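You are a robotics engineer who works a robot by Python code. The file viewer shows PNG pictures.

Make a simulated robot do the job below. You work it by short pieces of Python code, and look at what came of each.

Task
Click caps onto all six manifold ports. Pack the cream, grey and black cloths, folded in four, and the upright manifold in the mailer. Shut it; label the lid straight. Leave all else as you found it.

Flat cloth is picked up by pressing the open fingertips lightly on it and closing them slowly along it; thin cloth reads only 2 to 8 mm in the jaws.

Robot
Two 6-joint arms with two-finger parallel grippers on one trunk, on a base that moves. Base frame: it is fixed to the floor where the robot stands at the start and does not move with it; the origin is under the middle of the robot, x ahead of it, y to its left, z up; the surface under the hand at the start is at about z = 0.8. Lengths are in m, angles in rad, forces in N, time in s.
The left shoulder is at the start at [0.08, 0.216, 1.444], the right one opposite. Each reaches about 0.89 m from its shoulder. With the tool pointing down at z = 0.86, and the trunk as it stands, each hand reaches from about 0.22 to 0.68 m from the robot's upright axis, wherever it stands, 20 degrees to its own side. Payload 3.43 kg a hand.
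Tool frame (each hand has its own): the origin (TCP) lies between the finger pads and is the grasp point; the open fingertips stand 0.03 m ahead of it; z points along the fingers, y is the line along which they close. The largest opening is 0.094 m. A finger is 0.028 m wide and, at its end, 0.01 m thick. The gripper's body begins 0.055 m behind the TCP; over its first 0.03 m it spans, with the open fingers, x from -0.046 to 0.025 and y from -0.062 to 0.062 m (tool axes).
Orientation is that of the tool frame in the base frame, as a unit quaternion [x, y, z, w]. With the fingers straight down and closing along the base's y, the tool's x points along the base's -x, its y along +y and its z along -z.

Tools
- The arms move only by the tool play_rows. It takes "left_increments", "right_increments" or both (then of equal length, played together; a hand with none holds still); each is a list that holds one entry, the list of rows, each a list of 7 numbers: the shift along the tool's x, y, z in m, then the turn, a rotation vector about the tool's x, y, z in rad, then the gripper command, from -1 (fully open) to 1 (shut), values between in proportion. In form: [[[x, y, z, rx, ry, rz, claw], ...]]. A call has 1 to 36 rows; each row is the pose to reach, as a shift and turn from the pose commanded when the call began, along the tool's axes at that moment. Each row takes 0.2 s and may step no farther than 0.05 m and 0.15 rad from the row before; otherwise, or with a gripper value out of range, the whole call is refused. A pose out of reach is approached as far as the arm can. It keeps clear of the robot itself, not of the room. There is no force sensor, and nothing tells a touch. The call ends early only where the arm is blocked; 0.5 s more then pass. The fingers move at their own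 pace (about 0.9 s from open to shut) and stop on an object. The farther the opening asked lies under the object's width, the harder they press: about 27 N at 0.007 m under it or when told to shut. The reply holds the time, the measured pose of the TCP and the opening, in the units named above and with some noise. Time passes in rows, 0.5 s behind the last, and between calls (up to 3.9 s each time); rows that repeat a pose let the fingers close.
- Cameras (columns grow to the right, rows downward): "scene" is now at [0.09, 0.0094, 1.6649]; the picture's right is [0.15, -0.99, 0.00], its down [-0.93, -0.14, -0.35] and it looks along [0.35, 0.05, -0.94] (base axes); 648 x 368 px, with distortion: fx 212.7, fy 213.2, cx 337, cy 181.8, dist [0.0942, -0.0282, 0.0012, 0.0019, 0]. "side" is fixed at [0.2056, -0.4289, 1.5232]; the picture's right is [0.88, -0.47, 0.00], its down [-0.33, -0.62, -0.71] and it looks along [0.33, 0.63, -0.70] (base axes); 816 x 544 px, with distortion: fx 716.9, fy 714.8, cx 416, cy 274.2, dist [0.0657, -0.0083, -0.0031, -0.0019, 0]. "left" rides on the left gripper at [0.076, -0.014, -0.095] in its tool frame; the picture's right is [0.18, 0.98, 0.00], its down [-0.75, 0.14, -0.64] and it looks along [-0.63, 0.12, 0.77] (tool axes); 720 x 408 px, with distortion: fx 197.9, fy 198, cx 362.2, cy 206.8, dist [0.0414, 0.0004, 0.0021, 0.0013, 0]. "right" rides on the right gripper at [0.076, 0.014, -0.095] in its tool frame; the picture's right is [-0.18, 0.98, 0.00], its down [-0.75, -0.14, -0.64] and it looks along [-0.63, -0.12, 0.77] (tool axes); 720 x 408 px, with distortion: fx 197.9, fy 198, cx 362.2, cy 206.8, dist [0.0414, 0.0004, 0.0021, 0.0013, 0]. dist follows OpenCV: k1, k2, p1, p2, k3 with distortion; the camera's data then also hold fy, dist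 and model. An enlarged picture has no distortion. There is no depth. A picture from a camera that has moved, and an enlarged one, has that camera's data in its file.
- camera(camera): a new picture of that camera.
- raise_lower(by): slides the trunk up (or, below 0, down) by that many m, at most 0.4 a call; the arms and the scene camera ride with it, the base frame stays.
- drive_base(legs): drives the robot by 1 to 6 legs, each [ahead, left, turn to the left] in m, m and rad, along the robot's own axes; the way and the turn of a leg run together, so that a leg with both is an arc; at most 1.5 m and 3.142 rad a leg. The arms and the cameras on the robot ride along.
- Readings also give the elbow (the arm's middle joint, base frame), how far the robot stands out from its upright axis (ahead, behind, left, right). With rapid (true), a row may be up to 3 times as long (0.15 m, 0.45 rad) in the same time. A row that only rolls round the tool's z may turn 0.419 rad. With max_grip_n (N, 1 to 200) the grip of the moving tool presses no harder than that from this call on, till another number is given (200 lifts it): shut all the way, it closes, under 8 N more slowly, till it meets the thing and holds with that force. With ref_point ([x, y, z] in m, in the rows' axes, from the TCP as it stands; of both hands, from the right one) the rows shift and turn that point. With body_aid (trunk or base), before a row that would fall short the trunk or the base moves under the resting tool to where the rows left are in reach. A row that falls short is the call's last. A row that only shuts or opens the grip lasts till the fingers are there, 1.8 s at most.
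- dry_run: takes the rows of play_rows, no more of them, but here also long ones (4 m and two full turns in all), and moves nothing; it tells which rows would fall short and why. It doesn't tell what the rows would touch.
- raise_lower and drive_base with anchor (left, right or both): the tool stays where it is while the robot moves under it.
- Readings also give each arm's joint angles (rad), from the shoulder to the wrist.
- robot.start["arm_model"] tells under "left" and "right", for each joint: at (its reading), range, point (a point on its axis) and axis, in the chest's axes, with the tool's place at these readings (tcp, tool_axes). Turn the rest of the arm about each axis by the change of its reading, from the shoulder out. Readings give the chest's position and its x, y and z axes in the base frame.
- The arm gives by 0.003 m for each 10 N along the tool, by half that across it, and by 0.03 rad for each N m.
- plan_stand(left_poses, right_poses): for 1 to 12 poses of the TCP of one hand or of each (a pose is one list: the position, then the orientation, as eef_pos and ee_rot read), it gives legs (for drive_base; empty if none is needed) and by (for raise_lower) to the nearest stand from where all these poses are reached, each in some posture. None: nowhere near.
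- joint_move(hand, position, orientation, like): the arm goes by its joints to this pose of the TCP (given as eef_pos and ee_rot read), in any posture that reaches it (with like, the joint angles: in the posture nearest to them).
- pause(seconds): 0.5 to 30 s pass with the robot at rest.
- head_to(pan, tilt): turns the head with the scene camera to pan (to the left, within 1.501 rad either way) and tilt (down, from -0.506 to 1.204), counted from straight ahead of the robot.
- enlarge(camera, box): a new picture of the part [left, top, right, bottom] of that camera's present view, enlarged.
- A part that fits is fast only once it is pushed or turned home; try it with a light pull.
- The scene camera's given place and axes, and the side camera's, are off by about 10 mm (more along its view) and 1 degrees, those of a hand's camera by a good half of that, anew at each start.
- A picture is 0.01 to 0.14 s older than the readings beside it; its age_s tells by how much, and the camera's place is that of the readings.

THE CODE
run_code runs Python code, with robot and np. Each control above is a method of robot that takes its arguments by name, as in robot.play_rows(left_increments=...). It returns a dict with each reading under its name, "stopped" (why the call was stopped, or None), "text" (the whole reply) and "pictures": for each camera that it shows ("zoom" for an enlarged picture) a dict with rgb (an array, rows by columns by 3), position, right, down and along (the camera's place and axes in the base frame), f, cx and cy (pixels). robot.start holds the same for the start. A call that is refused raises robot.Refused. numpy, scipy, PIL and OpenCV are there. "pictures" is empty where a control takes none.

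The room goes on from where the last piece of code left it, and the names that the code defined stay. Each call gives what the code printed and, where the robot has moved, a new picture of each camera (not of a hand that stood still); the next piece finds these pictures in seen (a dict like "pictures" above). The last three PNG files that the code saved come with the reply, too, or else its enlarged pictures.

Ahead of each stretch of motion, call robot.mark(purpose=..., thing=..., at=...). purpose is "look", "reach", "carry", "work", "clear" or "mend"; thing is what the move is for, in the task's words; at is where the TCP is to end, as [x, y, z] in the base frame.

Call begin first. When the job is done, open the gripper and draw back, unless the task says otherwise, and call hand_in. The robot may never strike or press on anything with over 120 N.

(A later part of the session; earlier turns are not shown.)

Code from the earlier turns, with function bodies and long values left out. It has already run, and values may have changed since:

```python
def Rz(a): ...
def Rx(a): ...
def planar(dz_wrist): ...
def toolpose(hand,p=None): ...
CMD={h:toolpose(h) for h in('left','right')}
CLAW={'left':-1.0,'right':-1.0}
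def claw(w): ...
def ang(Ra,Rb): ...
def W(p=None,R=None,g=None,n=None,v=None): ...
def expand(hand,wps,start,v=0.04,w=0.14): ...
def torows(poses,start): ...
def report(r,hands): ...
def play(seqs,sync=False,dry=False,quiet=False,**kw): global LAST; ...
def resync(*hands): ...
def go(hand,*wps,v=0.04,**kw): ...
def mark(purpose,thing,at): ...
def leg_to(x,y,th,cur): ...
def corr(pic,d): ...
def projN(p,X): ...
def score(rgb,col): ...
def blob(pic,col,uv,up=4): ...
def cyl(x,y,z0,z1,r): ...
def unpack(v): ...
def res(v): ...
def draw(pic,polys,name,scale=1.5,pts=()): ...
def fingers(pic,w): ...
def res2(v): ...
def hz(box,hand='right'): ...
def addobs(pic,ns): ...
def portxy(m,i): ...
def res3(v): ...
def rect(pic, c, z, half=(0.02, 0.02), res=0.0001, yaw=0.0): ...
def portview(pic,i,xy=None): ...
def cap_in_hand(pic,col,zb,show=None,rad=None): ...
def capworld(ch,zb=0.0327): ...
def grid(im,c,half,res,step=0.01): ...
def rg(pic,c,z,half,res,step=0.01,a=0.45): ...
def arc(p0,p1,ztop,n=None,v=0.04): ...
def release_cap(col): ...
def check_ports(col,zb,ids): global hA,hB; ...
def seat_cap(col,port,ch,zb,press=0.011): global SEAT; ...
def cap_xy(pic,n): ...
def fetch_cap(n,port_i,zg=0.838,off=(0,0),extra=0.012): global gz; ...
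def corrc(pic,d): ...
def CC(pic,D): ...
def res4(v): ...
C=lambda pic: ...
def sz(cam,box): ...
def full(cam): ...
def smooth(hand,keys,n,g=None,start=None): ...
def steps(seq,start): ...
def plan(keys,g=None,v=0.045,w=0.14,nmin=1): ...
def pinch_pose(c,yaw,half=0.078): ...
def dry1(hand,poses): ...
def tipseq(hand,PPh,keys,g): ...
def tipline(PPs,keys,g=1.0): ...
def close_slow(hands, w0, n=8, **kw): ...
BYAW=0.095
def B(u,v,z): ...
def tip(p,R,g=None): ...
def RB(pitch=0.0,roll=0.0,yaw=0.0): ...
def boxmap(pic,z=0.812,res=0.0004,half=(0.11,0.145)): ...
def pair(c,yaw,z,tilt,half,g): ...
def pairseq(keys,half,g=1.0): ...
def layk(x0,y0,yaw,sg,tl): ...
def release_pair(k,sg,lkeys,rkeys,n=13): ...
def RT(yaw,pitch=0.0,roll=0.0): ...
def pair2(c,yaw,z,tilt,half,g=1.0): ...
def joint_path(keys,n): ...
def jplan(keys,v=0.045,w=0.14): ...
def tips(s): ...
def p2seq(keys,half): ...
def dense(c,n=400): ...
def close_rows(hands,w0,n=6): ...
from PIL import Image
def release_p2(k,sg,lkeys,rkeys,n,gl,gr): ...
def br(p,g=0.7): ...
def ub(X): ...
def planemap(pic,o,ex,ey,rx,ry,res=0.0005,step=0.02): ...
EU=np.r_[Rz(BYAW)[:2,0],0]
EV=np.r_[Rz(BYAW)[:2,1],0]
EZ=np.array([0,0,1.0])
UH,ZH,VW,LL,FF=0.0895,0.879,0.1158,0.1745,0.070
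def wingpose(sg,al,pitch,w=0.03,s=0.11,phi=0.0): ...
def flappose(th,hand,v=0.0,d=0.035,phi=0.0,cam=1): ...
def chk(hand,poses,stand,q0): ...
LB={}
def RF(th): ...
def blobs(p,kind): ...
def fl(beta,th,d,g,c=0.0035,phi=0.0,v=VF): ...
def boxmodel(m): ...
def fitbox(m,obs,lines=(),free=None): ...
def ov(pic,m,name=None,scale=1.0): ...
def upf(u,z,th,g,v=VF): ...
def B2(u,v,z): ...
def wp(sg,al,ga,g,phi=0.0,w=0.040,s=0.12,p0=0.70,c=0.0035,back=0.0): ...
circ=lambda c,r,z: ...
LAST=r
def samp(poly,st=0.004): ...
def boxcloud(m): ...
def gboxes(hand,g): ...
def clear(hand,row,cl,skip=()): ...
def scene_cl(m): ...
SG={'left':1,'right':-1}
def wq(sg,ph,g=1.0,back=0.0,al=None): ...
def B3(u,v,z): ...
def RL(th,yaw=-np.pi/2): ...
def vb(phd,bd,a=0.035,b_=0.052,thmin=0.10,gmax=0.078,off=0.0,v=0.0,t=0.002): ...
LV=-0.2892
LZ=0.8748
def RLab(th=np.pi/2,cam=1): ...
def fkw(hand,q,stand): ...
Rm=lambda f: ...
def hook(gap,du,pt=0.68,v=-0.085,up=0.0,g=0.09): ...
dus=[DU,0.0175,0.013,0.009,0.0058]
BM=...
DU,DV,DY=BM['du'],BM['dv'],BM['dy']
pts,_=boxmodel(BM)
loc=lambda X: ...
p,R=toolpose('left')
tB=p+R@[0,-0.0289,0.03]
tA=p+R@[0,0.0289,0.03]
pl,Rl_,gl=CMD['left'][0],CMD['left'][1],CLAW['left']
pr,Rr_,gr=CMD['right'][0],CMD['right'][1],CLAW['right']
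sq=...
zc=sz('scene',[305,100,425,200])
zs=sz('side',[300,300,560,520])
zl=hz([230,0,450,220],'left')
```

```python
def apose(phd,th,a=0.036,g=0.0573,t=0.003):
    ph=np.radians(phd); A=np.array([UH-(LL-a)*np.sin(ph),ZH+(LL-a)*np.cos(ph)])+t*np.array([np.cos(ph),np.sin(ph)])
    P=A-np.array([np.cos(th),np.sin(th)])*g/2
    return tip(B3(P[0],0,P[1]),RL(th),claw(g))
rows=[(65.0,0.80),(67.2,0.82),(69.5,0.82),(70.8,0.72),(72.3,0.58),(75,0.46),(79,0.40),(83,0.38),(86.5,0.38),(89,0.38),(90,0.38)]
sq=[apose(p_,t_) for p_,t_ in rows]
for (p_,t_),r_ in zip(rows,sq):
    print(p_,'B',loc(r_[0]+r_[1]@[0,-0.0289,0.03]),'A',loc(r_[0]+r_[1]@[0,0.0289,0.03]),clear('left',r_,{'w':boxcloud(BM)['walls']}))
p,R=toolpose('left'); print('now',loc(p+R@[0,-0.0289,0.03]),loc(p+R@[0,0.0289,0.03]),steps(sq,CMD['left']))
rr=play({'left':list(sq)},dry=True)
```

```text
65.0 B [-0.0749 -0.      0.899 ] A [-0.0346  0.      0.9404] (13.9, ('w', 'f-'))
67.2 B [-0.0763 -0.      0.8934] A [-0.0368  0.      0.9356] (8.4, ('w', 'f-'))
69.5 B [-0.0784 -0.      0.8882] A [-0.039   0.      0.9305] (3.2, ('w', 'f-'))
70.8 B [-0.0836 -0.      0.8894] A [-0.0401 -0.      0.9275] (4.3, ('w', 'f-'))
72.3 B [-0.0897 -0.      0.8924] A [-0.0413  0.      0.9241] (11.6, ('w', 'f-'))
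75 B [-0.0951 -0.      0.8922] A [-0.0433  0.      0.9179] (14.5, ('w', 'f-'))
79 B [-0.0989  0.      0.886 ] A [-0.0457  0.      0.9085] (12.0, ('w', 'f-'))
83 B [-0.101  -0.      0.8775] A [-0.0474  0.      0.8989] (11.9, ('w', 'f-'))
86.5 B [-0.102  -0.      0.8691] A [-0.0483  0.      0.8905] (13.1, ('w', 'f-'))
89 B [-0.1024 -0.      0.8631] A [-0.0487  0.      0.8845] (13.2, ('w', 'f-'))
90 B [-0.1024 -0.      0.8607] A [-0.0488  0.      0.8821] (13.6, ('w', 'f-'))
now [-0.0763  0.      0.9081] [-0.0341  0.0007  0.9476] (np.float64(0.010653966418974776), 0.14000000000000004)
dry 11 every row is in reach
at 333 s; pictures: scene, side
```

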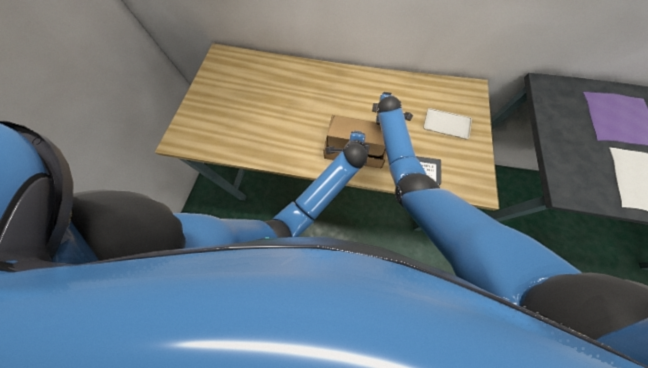

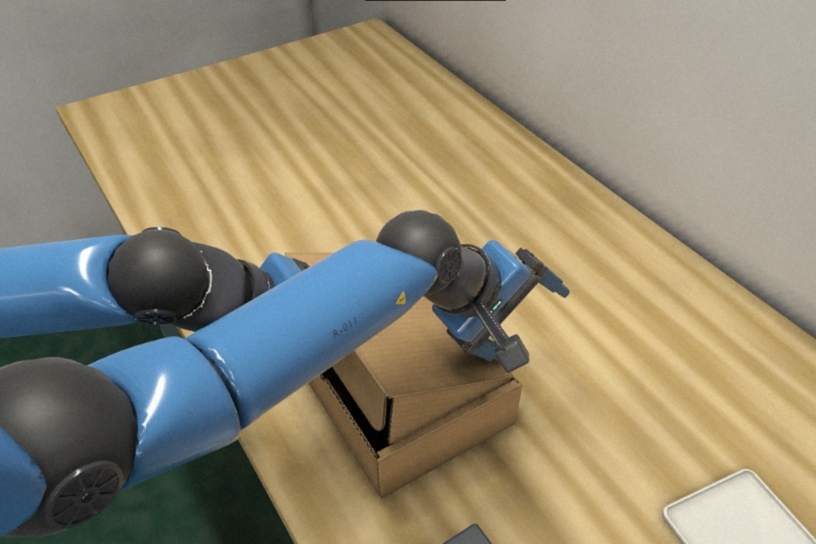

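```python
rows=[(64.8,0.79),(66.9,0.81),(69.0,0.80),(70.6,0.70),(72.3,0.57),(75,0.46),(79,0.40),(83,0.38),(86.5,0.38),(89,0.38),(90,0.38)]
sq=[apose(p_,t_) for p_,t_ in rows]
mark('work','mailer lid',sq[-1][0])
r=play({'left':sq})
zc=sz('scene',[305,100,425,200]); zs=sz('side',[300,300,560,520]); zl=hz([230,0,450,220],'left'); print(toolpose('right')[0]-CMD['right'][0])
```

```text
left at [0.3403 0.0556 0.8988] err mm [ 0.1  1.1 -0.4] rot err [ 0.0002 -0.0033 -0.0038] w 0.0578 q [-0.506, 0.209, 0.0, 1.452, -0.18, -1.321, -1.072]
t 335.2 stopped None chest [-0.1898, -0.0006, 1.4445] base [-0.1889, -0.0027, 0.098]
[0.0021 0.0018 0.0034]
at 335 s; pictures: scene, left, side, 806_zoom.png, 807_zoom.png, 808_zoom.png
```

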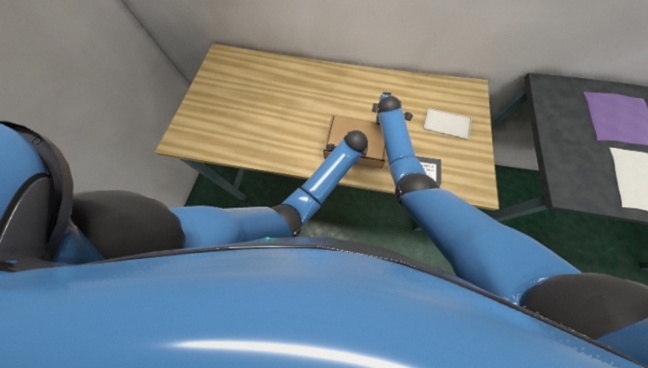

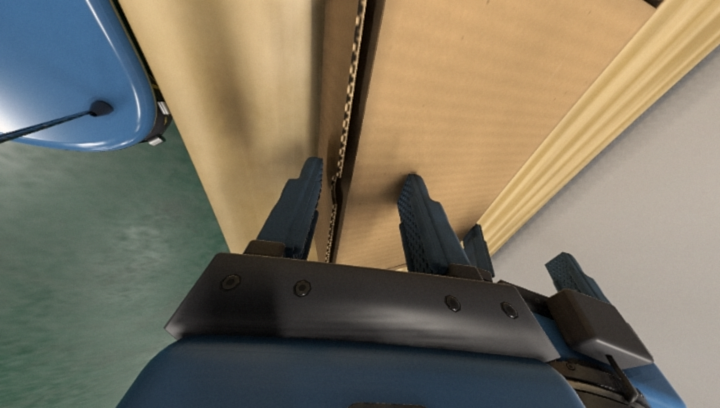

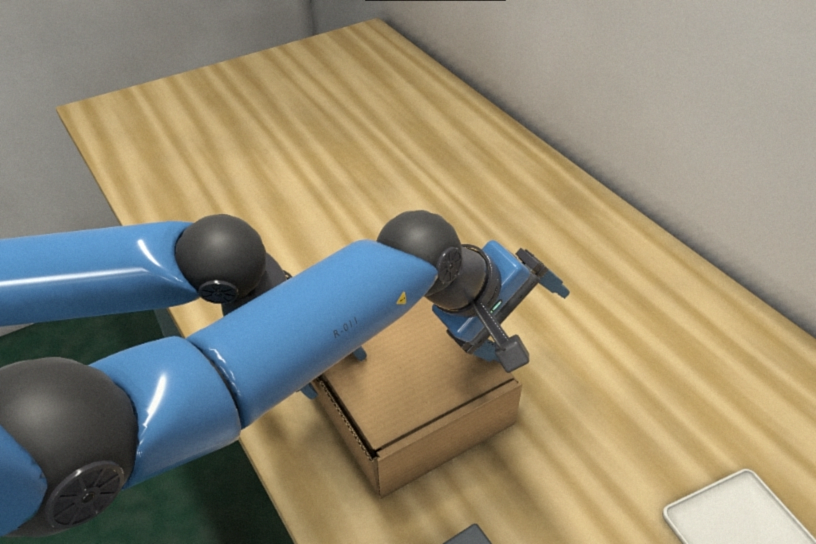

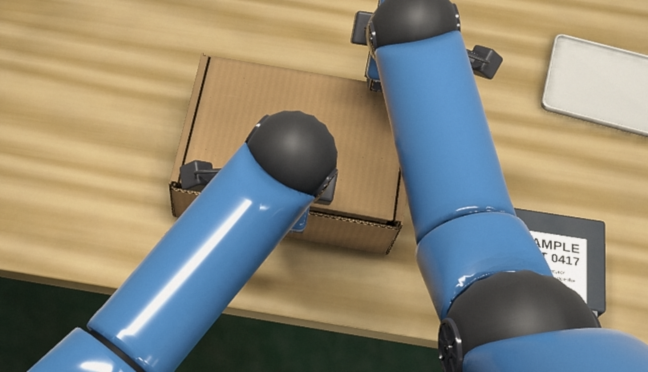

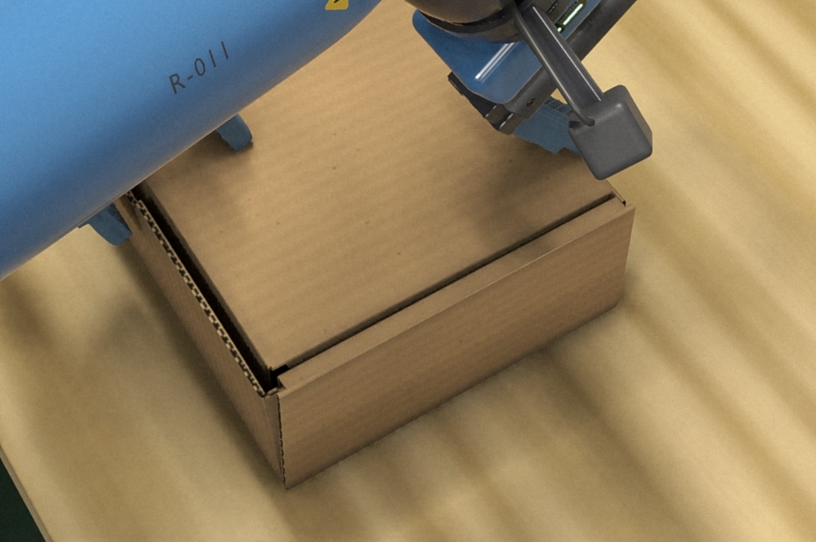

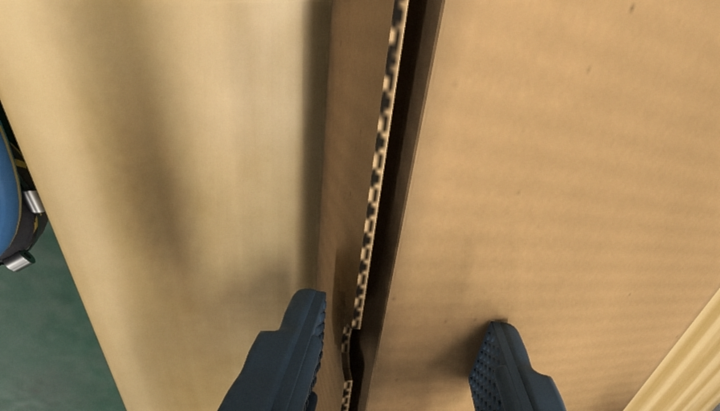

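```python
pl,Rl_,gl=CMD['left'][0],CMD['left'][1],CLAW['left']
mark('work','mailer lid',pl-0.003*EZ)
r=play({'left':[(pl-d*EZ,Rl_,gl) for d in (0.0015,0.003)]})
zl0=hz([230,0,450,220],'left'); zs0=sz('side',[340,380,440,480])
mark('clear','mailer lid',pl+0.014*EZ)
r=play({'left':[(pl+d*EZ,Rl_,gl) for d in (0.001,0.007,0.014)]})
zs=sz('side',[340,380,440,480])
```

```text
left at [0.3402 0.0556 0.8966] err mm [-0.   1.1  0.4] rot err [-0.0001 -0.0046 -0.0039] w 0.0578 q [-0.506, 0.208, 0.0, 1.445, -0.182, -1.314, -1.07]
t 335.8 stopped None chest [-0.1898, -0.0005, 1.4445] base [-0.1889, -0.0027, 0.098]
left at [0.3405 0.0561 0.9125] err mm [ 0.3  1.6 -0.7] rot err [-0.0009 -0.001  -0.0038] w 0.0573 q [-0.504, 0.209, 0.0, 1.496, -0.176, -1.367, -1.082]
t 336.9 stopped None chest [-0.1896, -0.0006, 1.4445] base [-0.1889, -0.0027, 0.098]
at 337 s; pictures: scene, left, side, 813_zoom.png, 814_zoom.png, 817_zoom.png
```

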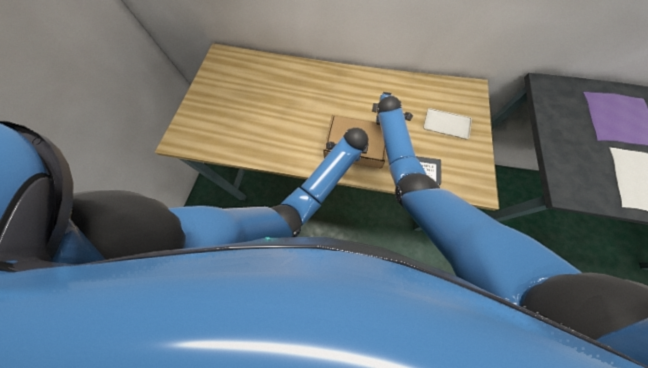

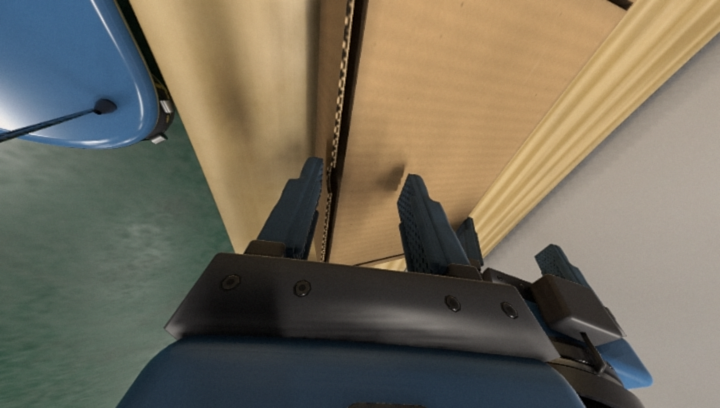

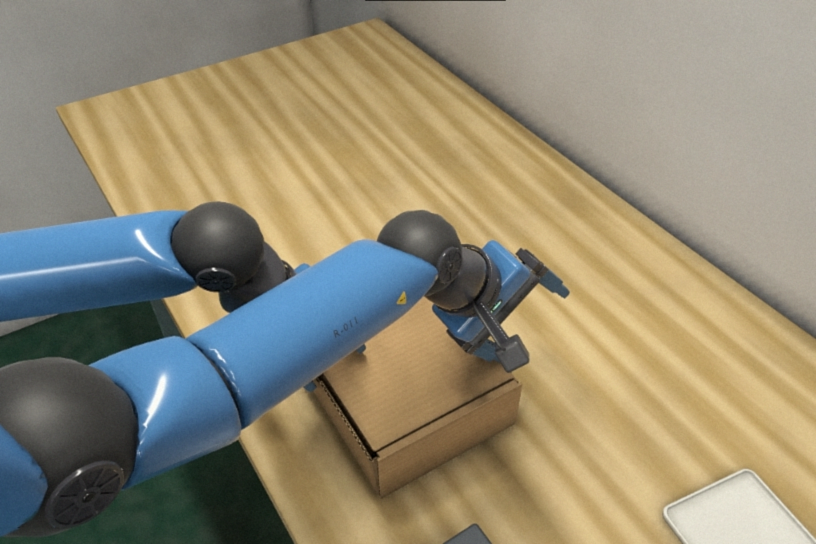

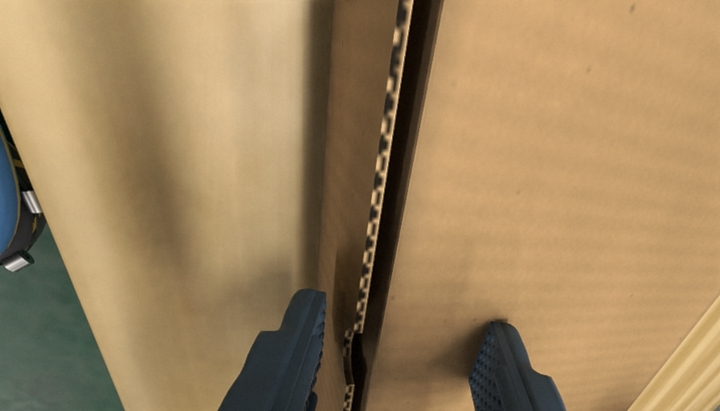

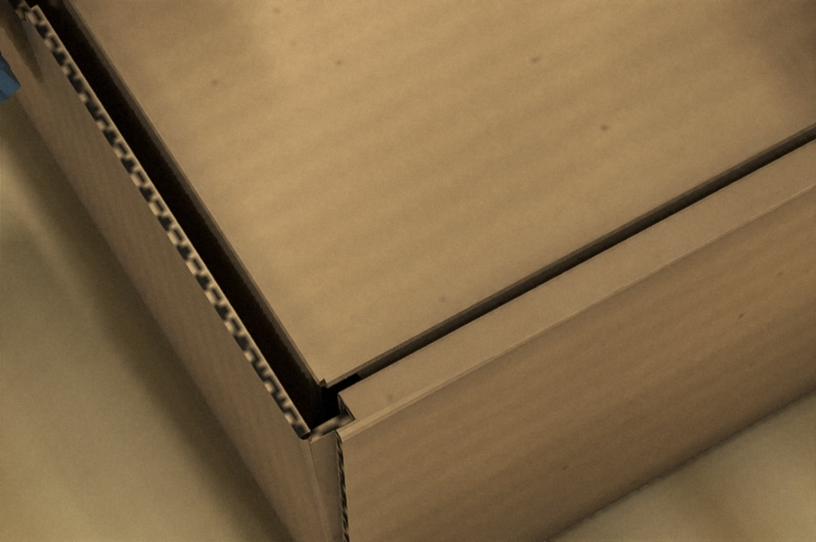

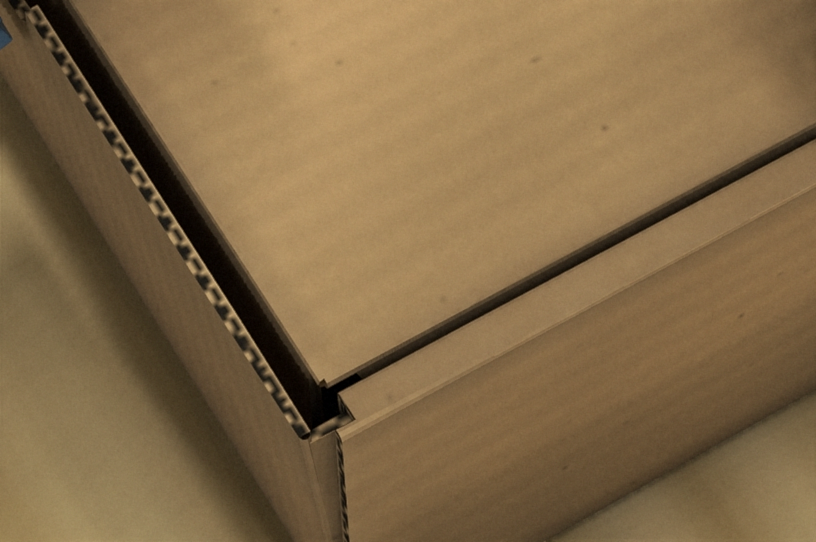

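```python
def emu(row,cand):
    "pose as seen from the present stand if the robot stood at cand=(u,v,dth,cz)"
    c0=np.array(LAST['chest position']); R0_=Rz(0.098); c1=B(cand[0],cand[1],cand[3]); R1=Rz(BYAW+cand[2]); M=R0_@R1.T
    return (c0+M@(row[0]-c1),M@row[1],claw(0.02))
path=[tip(B(-0.20,LV,0.89),RLab()),tip(B(-0.185,LV,LZ),RLab()),tip(B(-0.149,LV,LZ),RLab()),tip(B(-0.18,LV,0.89),RLab(1.55)),tip(B(-0.19,LV,0.92),RLab(1.5)),tip(B(-0.12,-0.14,0.94),RLab(1.45)),tip(B(-0.015,0,0.93),RLab(1.39)),tip(B(-0.015,0,0.895),RLab(1.39)),tip(B(-0.015,0,0.895),RLab(1.45))]
for cand in [(-0.597,-0.14,0,1.4445),(-0.58,-0.14,0,1.4445),(-0.56,-0.15,0,1.4445),(-0.58,-0.12,0,1.4445),(-0.58,-0.17,0.15,1.4445),(-0.56,-0.19,0.3,1.4445)]:
    stc=(*B(cand[0],cand[1],0)[:2],BYAW+cand[2],cand[3])
    o=chk('right',path,stc,[-0.7,-0.48,0,1.45,-2.15,-0.9,0.8])
    print(cand,[round(x[1],3) for x in o],'q4',[round(x[0][4],2) for x in o],'elbow',[round(x[0][3],2) for x in o])
lead=[tip(B(0.1,-0.17,0.99),RF(0.8),0),tip(B(-0.1,-0.2,0.97),RF(1.3),0)]
leftaway=tip(B(-0.05,0.3,0.97),RL(0.38),0)
for cand in [(-0.58,-0.14,0,1.4445),(-0.56,-0.15,0,1.4445)]:
    rr=play({'right':lead+[emu(p_,cand) for p_ in path],'left':[leftaway]},dry=True)
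```

```text
(-0.597, -0.14, 0, 1.4445) [0.0, 0.0, 0.0, 0.0, 0.0, 0.0, 0.0, 0.0, 0.002] q4 [np.float64(-2.19), np.float64(-2.3), np.float64(-2.43), np.float64(-2.26), np.float64(-2.05), np.float64(-1.61), np.float64(-1.62), np.float64(-1.79), np.float64(-1.95)] elbow [np.float64(1.42), np.float64(1.33), np.float64(1.29), np.float64(1.43), np.float64(1.63), np.float64(1.5), np.float64(0.85), np.float64(0.52), np.float64(0.22)]
(-0.58, -0.14, 0, 1.4445) [0.0, 0.0, 0.0, 0.0, 0.0, 0.0, 0.0, 0.0, 0.0] q4 [np.float64(-2.1), np.float64(-2.21), np.float64(-2.38), np.float64(-2.18), np.float64(-1.98), np.float64(-1.6), np.float64(-1.6), np.float64(-1.73), np.float64(-1.86)] elbow [np.float64(1.43), np.float64(1.34), np.float64(1.31), np.float64(1.44), np.float64(1.64), np.float64(1.53), np.float64(0.91), np.float64(0.63), np.float64(0.45)]
(-0.56, -0.15, 0, 1.4445) [0.0, 0.0, 0.0, 0.0, 0.0, 0.0, 0.0, 0.0, 0.0] q4 [np.float64(-1.91), np.float64(-2.03), np.float64(-2.22), np.float64(-2.01), np.float64(-1.83), np.float64(-1.57), np.float64(-1.57), np.float64(-1.7), np.float64(-1.82)] elbow [np.float64(1.44), np.float64(1.35), np.float64(1.32), np.float64(1.45), np.float64(1.65), np.float64(1.53), np.float64(0.93), np.float64(0.65), np.float64(0.49)]
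(-0.58, -0.12, 0, 1.4445) [0.0, 0.0, 0.0, 0.0, 0.0, 0.0, 0.0, 0.0, 0.0] q4 [np.float64(-2.28), np.float64(-2.4), np.float64(-2.56), np.float64(-2.37), np.float64(-2.16), np.float64(-1.61), np.float64(-1.58), np.float64(-1.71), np.float64(-1.83)] elbow [np.float64(1.44), np.float64(1.35), np.float64(1.32), np.float64(1.45), np.float64(1.65), np.float64(1.56), np.float64(1.0), np.float64(0.76), np.float64(0.63)]
(-0.58, -0.17, 0.15, 1.4445) [0.0, 0.0, 0.0, 0.0, 0.0, 0.0, 0.0, 0.0, 0.0] q4 [np.float64(-1.81), np.float64(-1.93), np.float64(-2.13), np.float64(-1.91), np.float64(-1.76), np.float64(-1.56), np.float64(-1.56), np.float64(-1.68), np.float64(-1.79)] elbow [np.float64(1.44), np.float64(1.35), np.float64(1.33), np.float64(1.45), np.float64(1.65), np.float64(1.53), np.float64(0.93), np.float64(0.66), np.float64(0.5)]
(-0.56, -0.19, 0.3, 1.4445) [0.0, 0.0, 0.0, 0.0, 0.0, 0.0, 0.0, 0.0, 0.0] q4 [np.float64(-1.46), np.float64(-1.57), np.float64(-1.84), np.float64(-1.59), np.float64(-1.48), np.float64(-1.52), np.float64(-1.51), np.float64(-1.59), np.float64(-1.69)] elbow [np.float64(1.44), np.float64(1.36), np.float64(1.35), np.float64(1.46), np.float64(1.66), np.float64(1.57), np.float64(1.05), np.float64(0.82), np.float64(0.71)]
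dry 11 every row is in reach
dry 11 right hand would fall short: row 9, 10, 11 (row 9: the arm would meet the robot's body; short by 0.093 m and 0.035 rad; no clear posture reaches the last pose from here; it does with the base 0.0 m ahead and 0.1 to the left; it does with the tool turned by [0.0, 0.192, 0.192] rad about the base axes; with body_aid the robot looks for a place from which the rows are in reach)
at 337 s; pictures: scene, side
```

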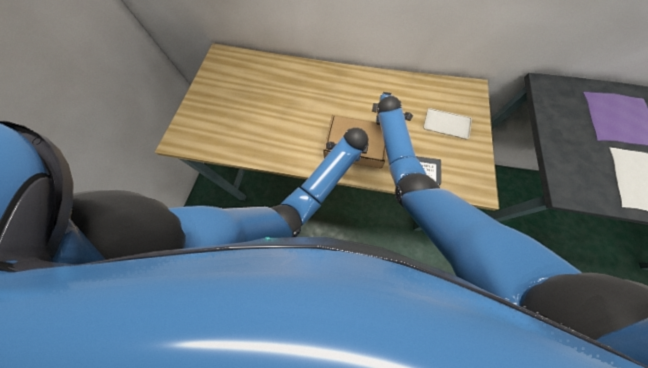

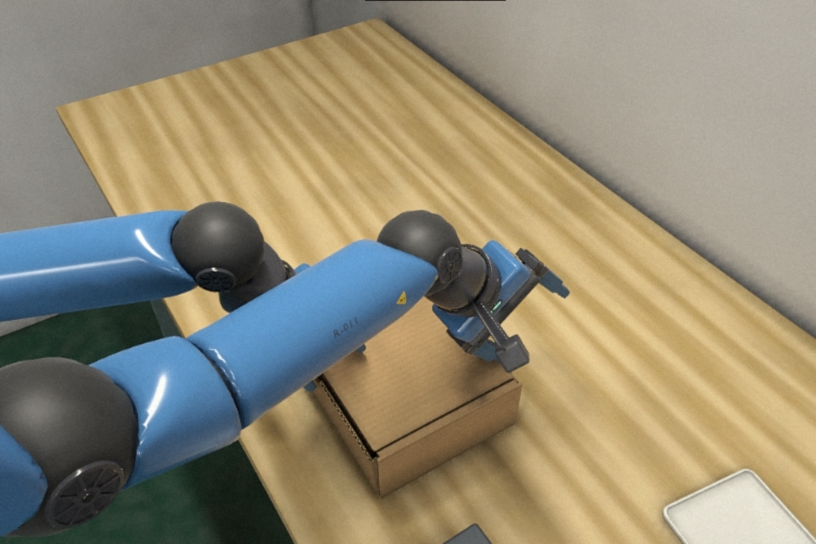

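```python
pr,Rr_=CMD['right'][0],CMD['right'][1]; pl=CMD['left'][0]
keysR=[(pr+0.005*EU+0.012*EZ,Rr_),(pr+0.0*EU+0.045*EZ-0.01*EV,RF(0.72)),tip(B(0.03,-0.135,0.975),RF(1.0)),tip(B(-0.13,-0.165,0.95),RF(1.36)),tip(B(-0.218,-0.169,0.887),RLab())]
keysL=[(pl+0.03*EZ+0.01*EV,RL(0.36)),tip(B(-0.04,0.13,0.945),RL(0.25,-0.8)),tip(B(-0.02,0.27,0.95),RB(0.15))]
sq=plan({'right':keysR,'left':keysL},g={'right':claw(0.024),'left':claw(0.03)},v=0.042)
mc=dict(BM,phi=np.radians(90.5),beta=np.radians(88))
for h in SG: print(h,[clear(h,r_,scene_cl(mc)) for r_ in sq[h]])
rr=play({h:list(sq[h]) for h in sq},dry=True)
if 'every row is in reach' in rr['text']:
    mark('reach','label',B(-0.179,LV,LZ)); r=play(sq)
    if not r['stopped']:
        leg=leg_to(*B(-0.583,-0.12,0)[:2],BYAW,LAST['robot x, y, heading']); print(leg)
        r=robot.drive_base(legs=[leg]); LAST=r; print(r['text']); resync('left','right')
        print(ub(tips(CMD['left'])),ub(tips(CMD['right'])),ub(r['chest position']))
```

```text
left [(25.9, ('walls', 'f-')), (36.6, ('walls', 'f-')), (43.5, ('walls', 'f-')), (48.6, ('walls', 'f-')), (52.2, ('walls', 'f-')), (54.7, ('walls', 'f-')), (56.9, ('walls', 'f-')), (59.0, ('walls', 'f-')), (62.8, ('walls', 'f-')), (70.4, ('walls', 'f-')), (80.8, ('walls', 'f-')), (95.2, ('walls', 'f-')), (112.7, ('walls', 'f-')), (127.1, ('walls', 'f-')), (135.0, ('walls', 'f-'))]
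right [(13.8, ('lid', 'f+')), (41.0, ('lid', 'f+')), (48.7, ('wR', 'f+')), (54.6, ('walls', 'f+')), (58.9, ('walls', 'f+')), (61.7, ('walls', 'f+')), (61.9, ('walls', 'f+')), (60.4, ('walls', 'f+')), (58.9, ('walls', 'f+')), (67.2, ('walls', 'f+')), (78.6, ('disp', 'f+')), (74.5, ('disp', 'f+')), (74.3, ('label', 'f+')), (78.9, ('label', 'f+')), (78.8, ('table', 'f+'))]
dry 15 every row is in reach
right at [ 0.1776 -0.1319  0.8869] err mm [ 1.1  0.5 -0.1] rot err [-0.0033 -0.002   0.0011] w 0.0241 q [-0.637, -0.511, 0.0, 1.421, -2.264, -0.887, 0.915]
left at [0.3575 0.327  0.9784] err mm [ 0.1  1.2 -1.3] rot err [-0.     -0.0032  0.0025] w 0.0304 q [0.124, 0.342, 0.0, 1.553, 0.019, -1.742, -0.119]
t 340.6 stopped None chest [-0.1893, -0.0005, 1.4445] base [-0.1889, -0.0027, 0.098]
[0.016329722127944563, -0.11476801193344721, -0.0030000000000000027]
t: 342.4
left_eef_pos: [0.3854, 0.215, 0.9791]
left_ee_rot: [-0.047, 0.996, 0.005, 0.077]
left_gripper_width: 0.0304
left_joint angles: [0.122, 0.342, 0.0, 1.553, 0.019, -1.742, -0.119]
left_elbow: [0.049, 0.145, 1.116]
right_eef_pos: [0.203, -0.2437, 0.8863]
right_ee_rot: [0.523, -0.476, 0.476, -0.523]
right_gripper_width: 0.0241
right_joint angles: [-0.641, -0.511, 0.0, 1.424, -2.257, -0.885, 0.911]
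right_elbow: [-0.171, -0.415, 1.111]
trunk travel left (down, up): [-0.776, 0.064]
robot x, y, heading: [-0.1647, -0.1099, 0.096]
stands out: [0.61, 0.37, 0.37, 0.38]
chest position: [-0.1629, -0.1119, 1.4445]
chest axes: [[0.9955, 0.0951, 0.0], [-0.0951, 0.9955, 0.0008], [0.0001, -0.0008, 1.0]]
head pan, tilt: [0.155, 1.211]
[-0.0034  0.1562  0.9491] [-0.2016 -0.2824  0.8869] [-0.584  -0.1164  1.4445]
at 342 s; pictures: scene, right, left, side
```

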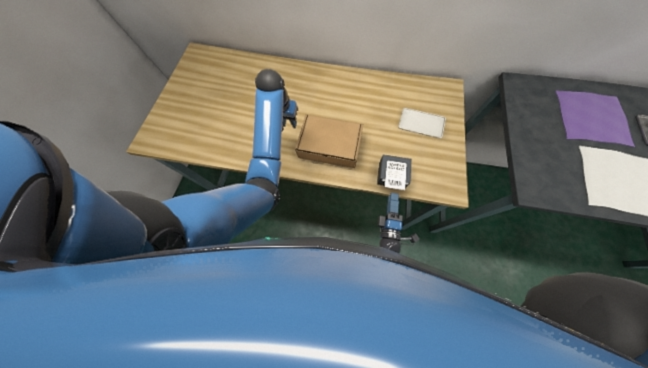

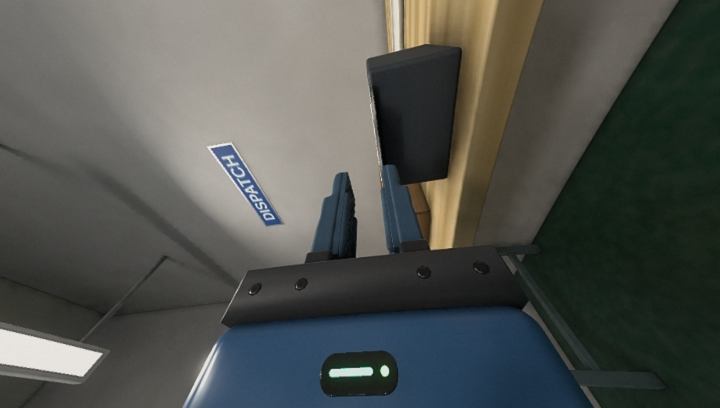

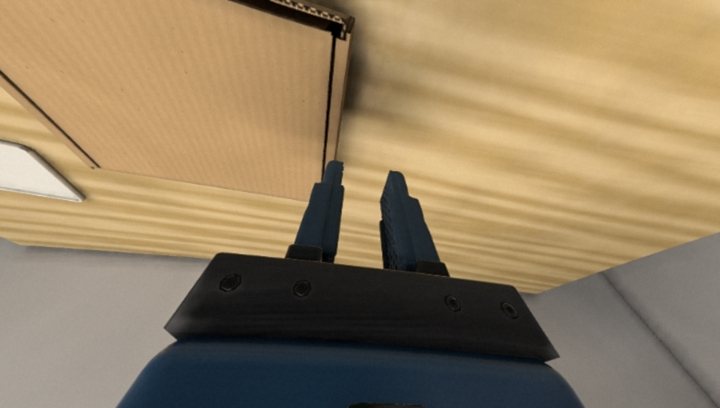

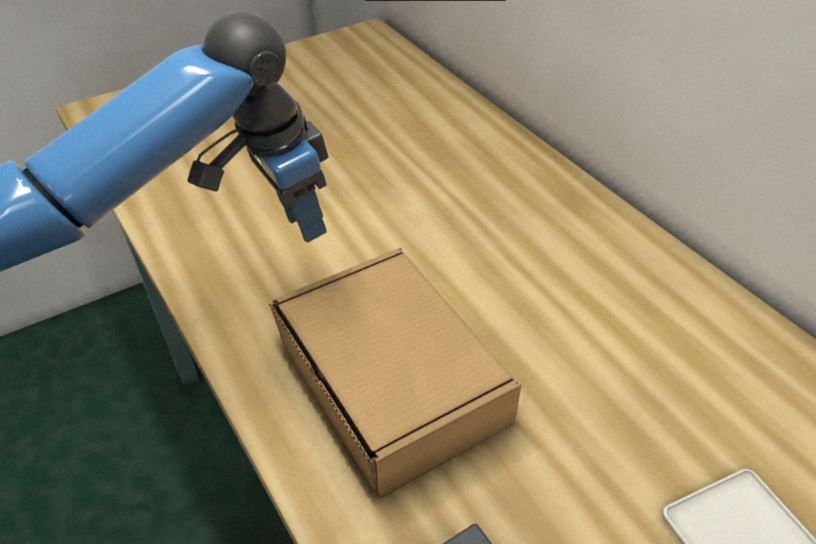

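```python
zr=hz([320,40,480,200]); zc=sz('scene',[365,145,435,205]); zs=sz('side',[250,230,550,510])
lab=np.array([LB[k] for k in('TL','TR','BR','BL')]); bar=np.array([B(-0.1442,-0.339,0.8741),B(-0.1442,-0.24,0.8741)])
draw(C(zr),[(lab,(255,0,0)),(bar,(0,255,0))],'a.png',1.4); draw(C(zc),[(lab,(255,0,0)),(bar,(0,255,0))],'b.png',1.4,pts=[(tips(toolpose('right'))+0.023*EZ,(255,255,0))]); Image.fromarray(zs['rgb']).save('c.png')
```

```text
at 342 s; pictures: a.png, b.png, c.png
```

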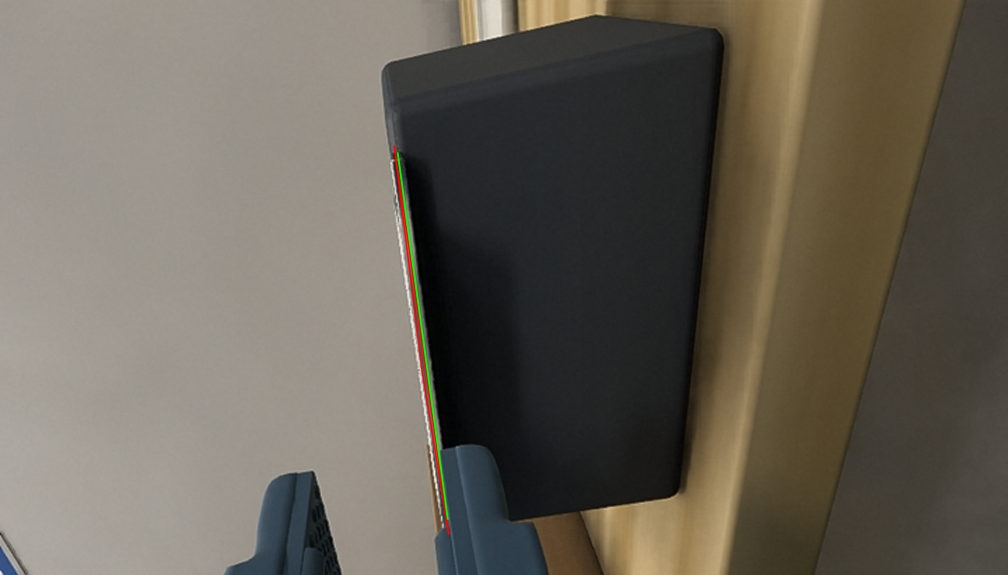

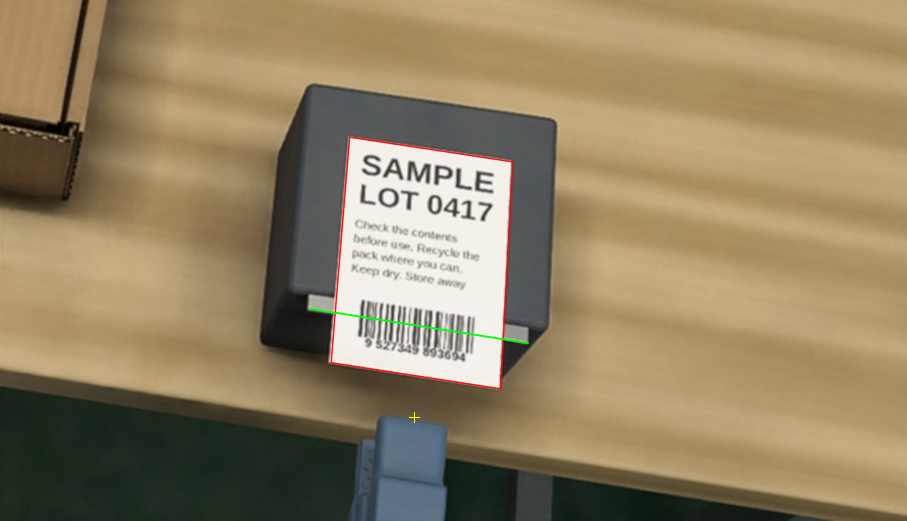

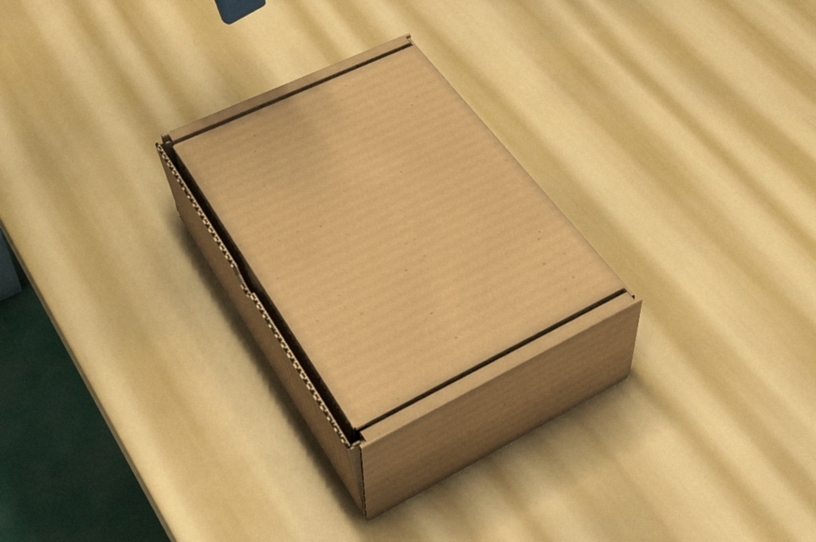

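```python
zs1=sz('side',[340,380,440,480]); zl1=hz([290,0,380,70],'left'); zc1=sz('scene',[290,110,370,175])
Image.fromarray(np.hstack([br(zs0,0.8)[250:,200:500],br(zs1,0.8)[250:,200:500]])).resize((1200,584),Image.LANCZOS).save('a.png'); Image.fromarray(br(zl1,0.8)).save('b.png'); Image.fromarray(zc1['rgb']).resize((1296,744),Image.LANCZOS).save('c.png')
```

```text
at 342 s; pictures: a.png, b.png, c.png
```

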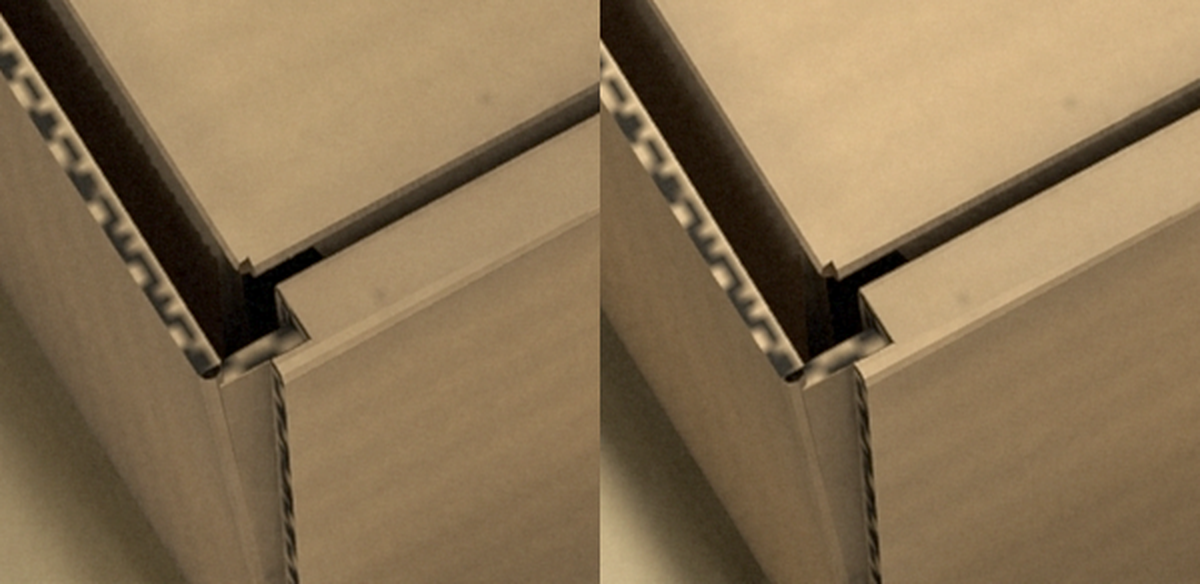

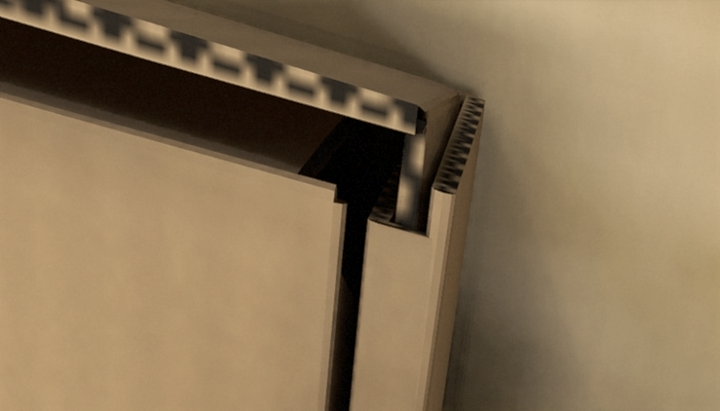

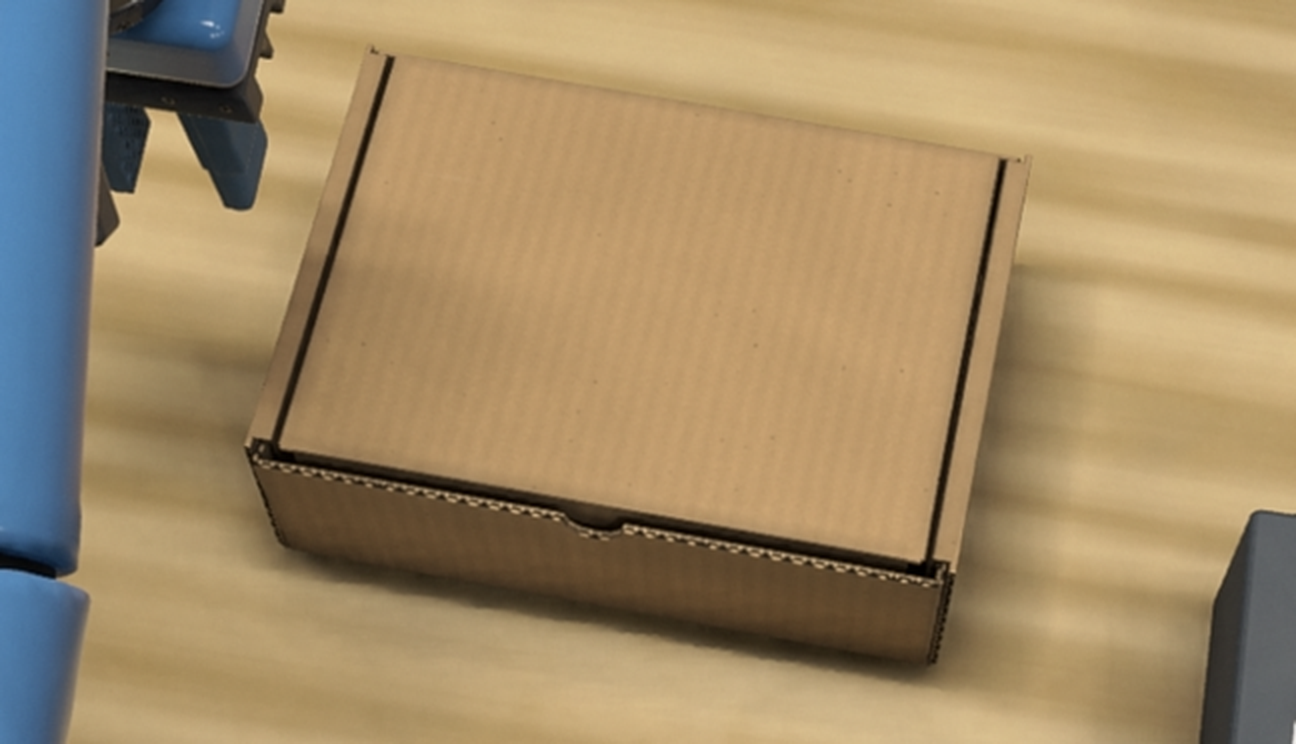

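```python
LZ=0.8760
sq=plan({'right':[tip(B(-0.183,LV,LZ+0.001),RLab()),tip(B(-0.149,LV,LZ),RLab())]},g={'right':claw(0.024)},v=0.018)
rr=play({'right':list(sq['right'])},dry=True)
if 'every row is in reach' in rr['text']:
    mark('reach','label',sq['right'][-1][0]); r=play(sq)
    zr=hz([310,100,430,220]); zc=sz('scene',[365,145,435,205]); print(ub(tips(toolpose('right'))))
```

```text
dry 5 every row is in reach
right at [ 0.2567 -0.2448  0.8763] err mm [0.1 0.7 0.3] rot err [-0.0007  0.001  -0.0026] w 0.0241 q [-0.344, -0.396, 0.0, 1.325, -2.599, -0.717, 1.145]
t 344.3 stopped None chest [-0.1628, -0.1105, 1.4445] base [-0.1649, -0.1094, 0.096]
[-0.1489 -0.2886  0.8762]
at 344 s; pictures: scene, right, side, 840_zoom.png, 841_zoom.png
```

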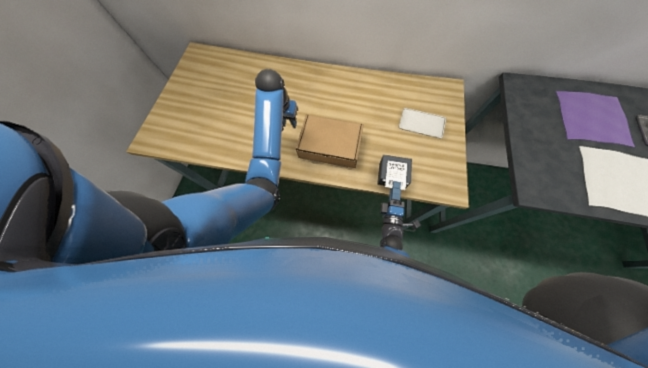

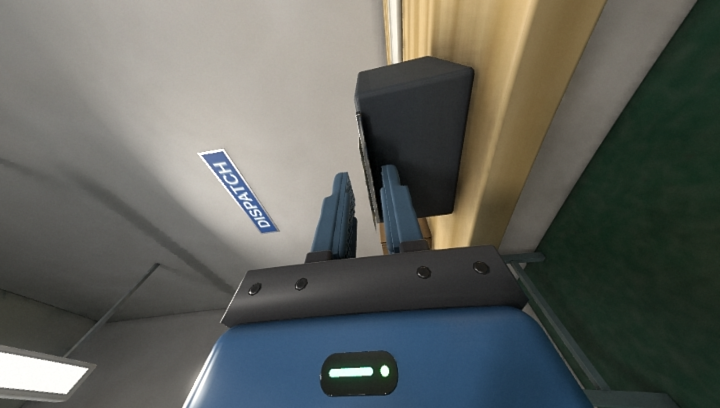

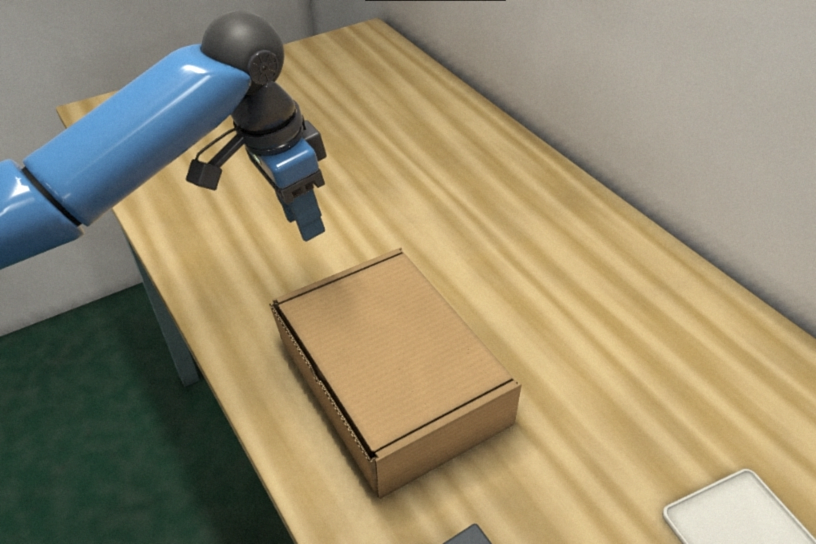

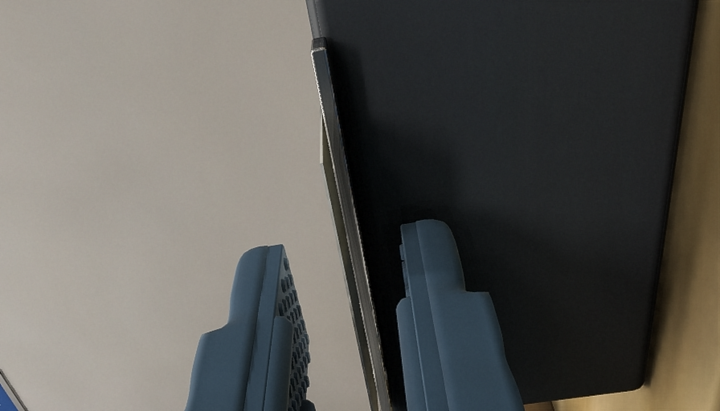

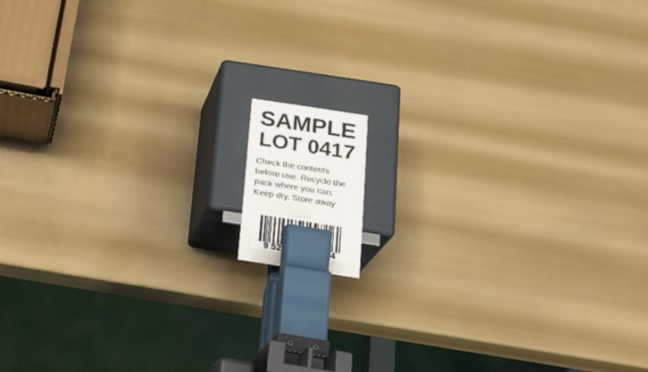

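```python
r=play({'right':[(CMD['right'][0],CMD['right'][1],1.0)]})
zr0=hz([310,100,430,220])
mark('carry','label',B(-0.045,0,0.9))
p0=tips(CMD['right'])
r=play({'right':[tip(p0-a*EU+b_*EZ,RLab(),1.0) for a,b_ in ((0.002,0.0005),(0.006,0.002),(0.011,0.005),(0.017,0.010),(0.022,0.016))]})
zr=hz([300,60,460,220]); zc=sz('scene',[365,145,435,205])
```

```text
right at [ 0.2568 -0.2446  0.8761] err mm [0.2 0.9 0.1] rot err [-0.0007  0.0009 -0.003 ] w 0.0002 q [-0.344, -0.394, 0.0, 1.323, -2.599, -0.717, 1.145]
t 345.3 stopped None chest [-0.163, -0.1103, 1.4445] base [-0.1649, -0.1094, 0.096]
right at [ 0.2352 -0.2476  0.8926] err mm [ 0.5 -0.   0.6] rot err [-0.0004  0.001  -0.0027] w 0.0002 q [-0.403, -0.473, 0.0, 1.431, -2.498, -0.719, 1.056]
t 346.8 stopped None chest [-0.1634, -0.1105, 1.4445] base [-0.1649, -0.1094, 0.096]
at 347 s; pictures: scene, right, side, 846_zoom.png, 849_zoom.png, 850_zoom.png
```

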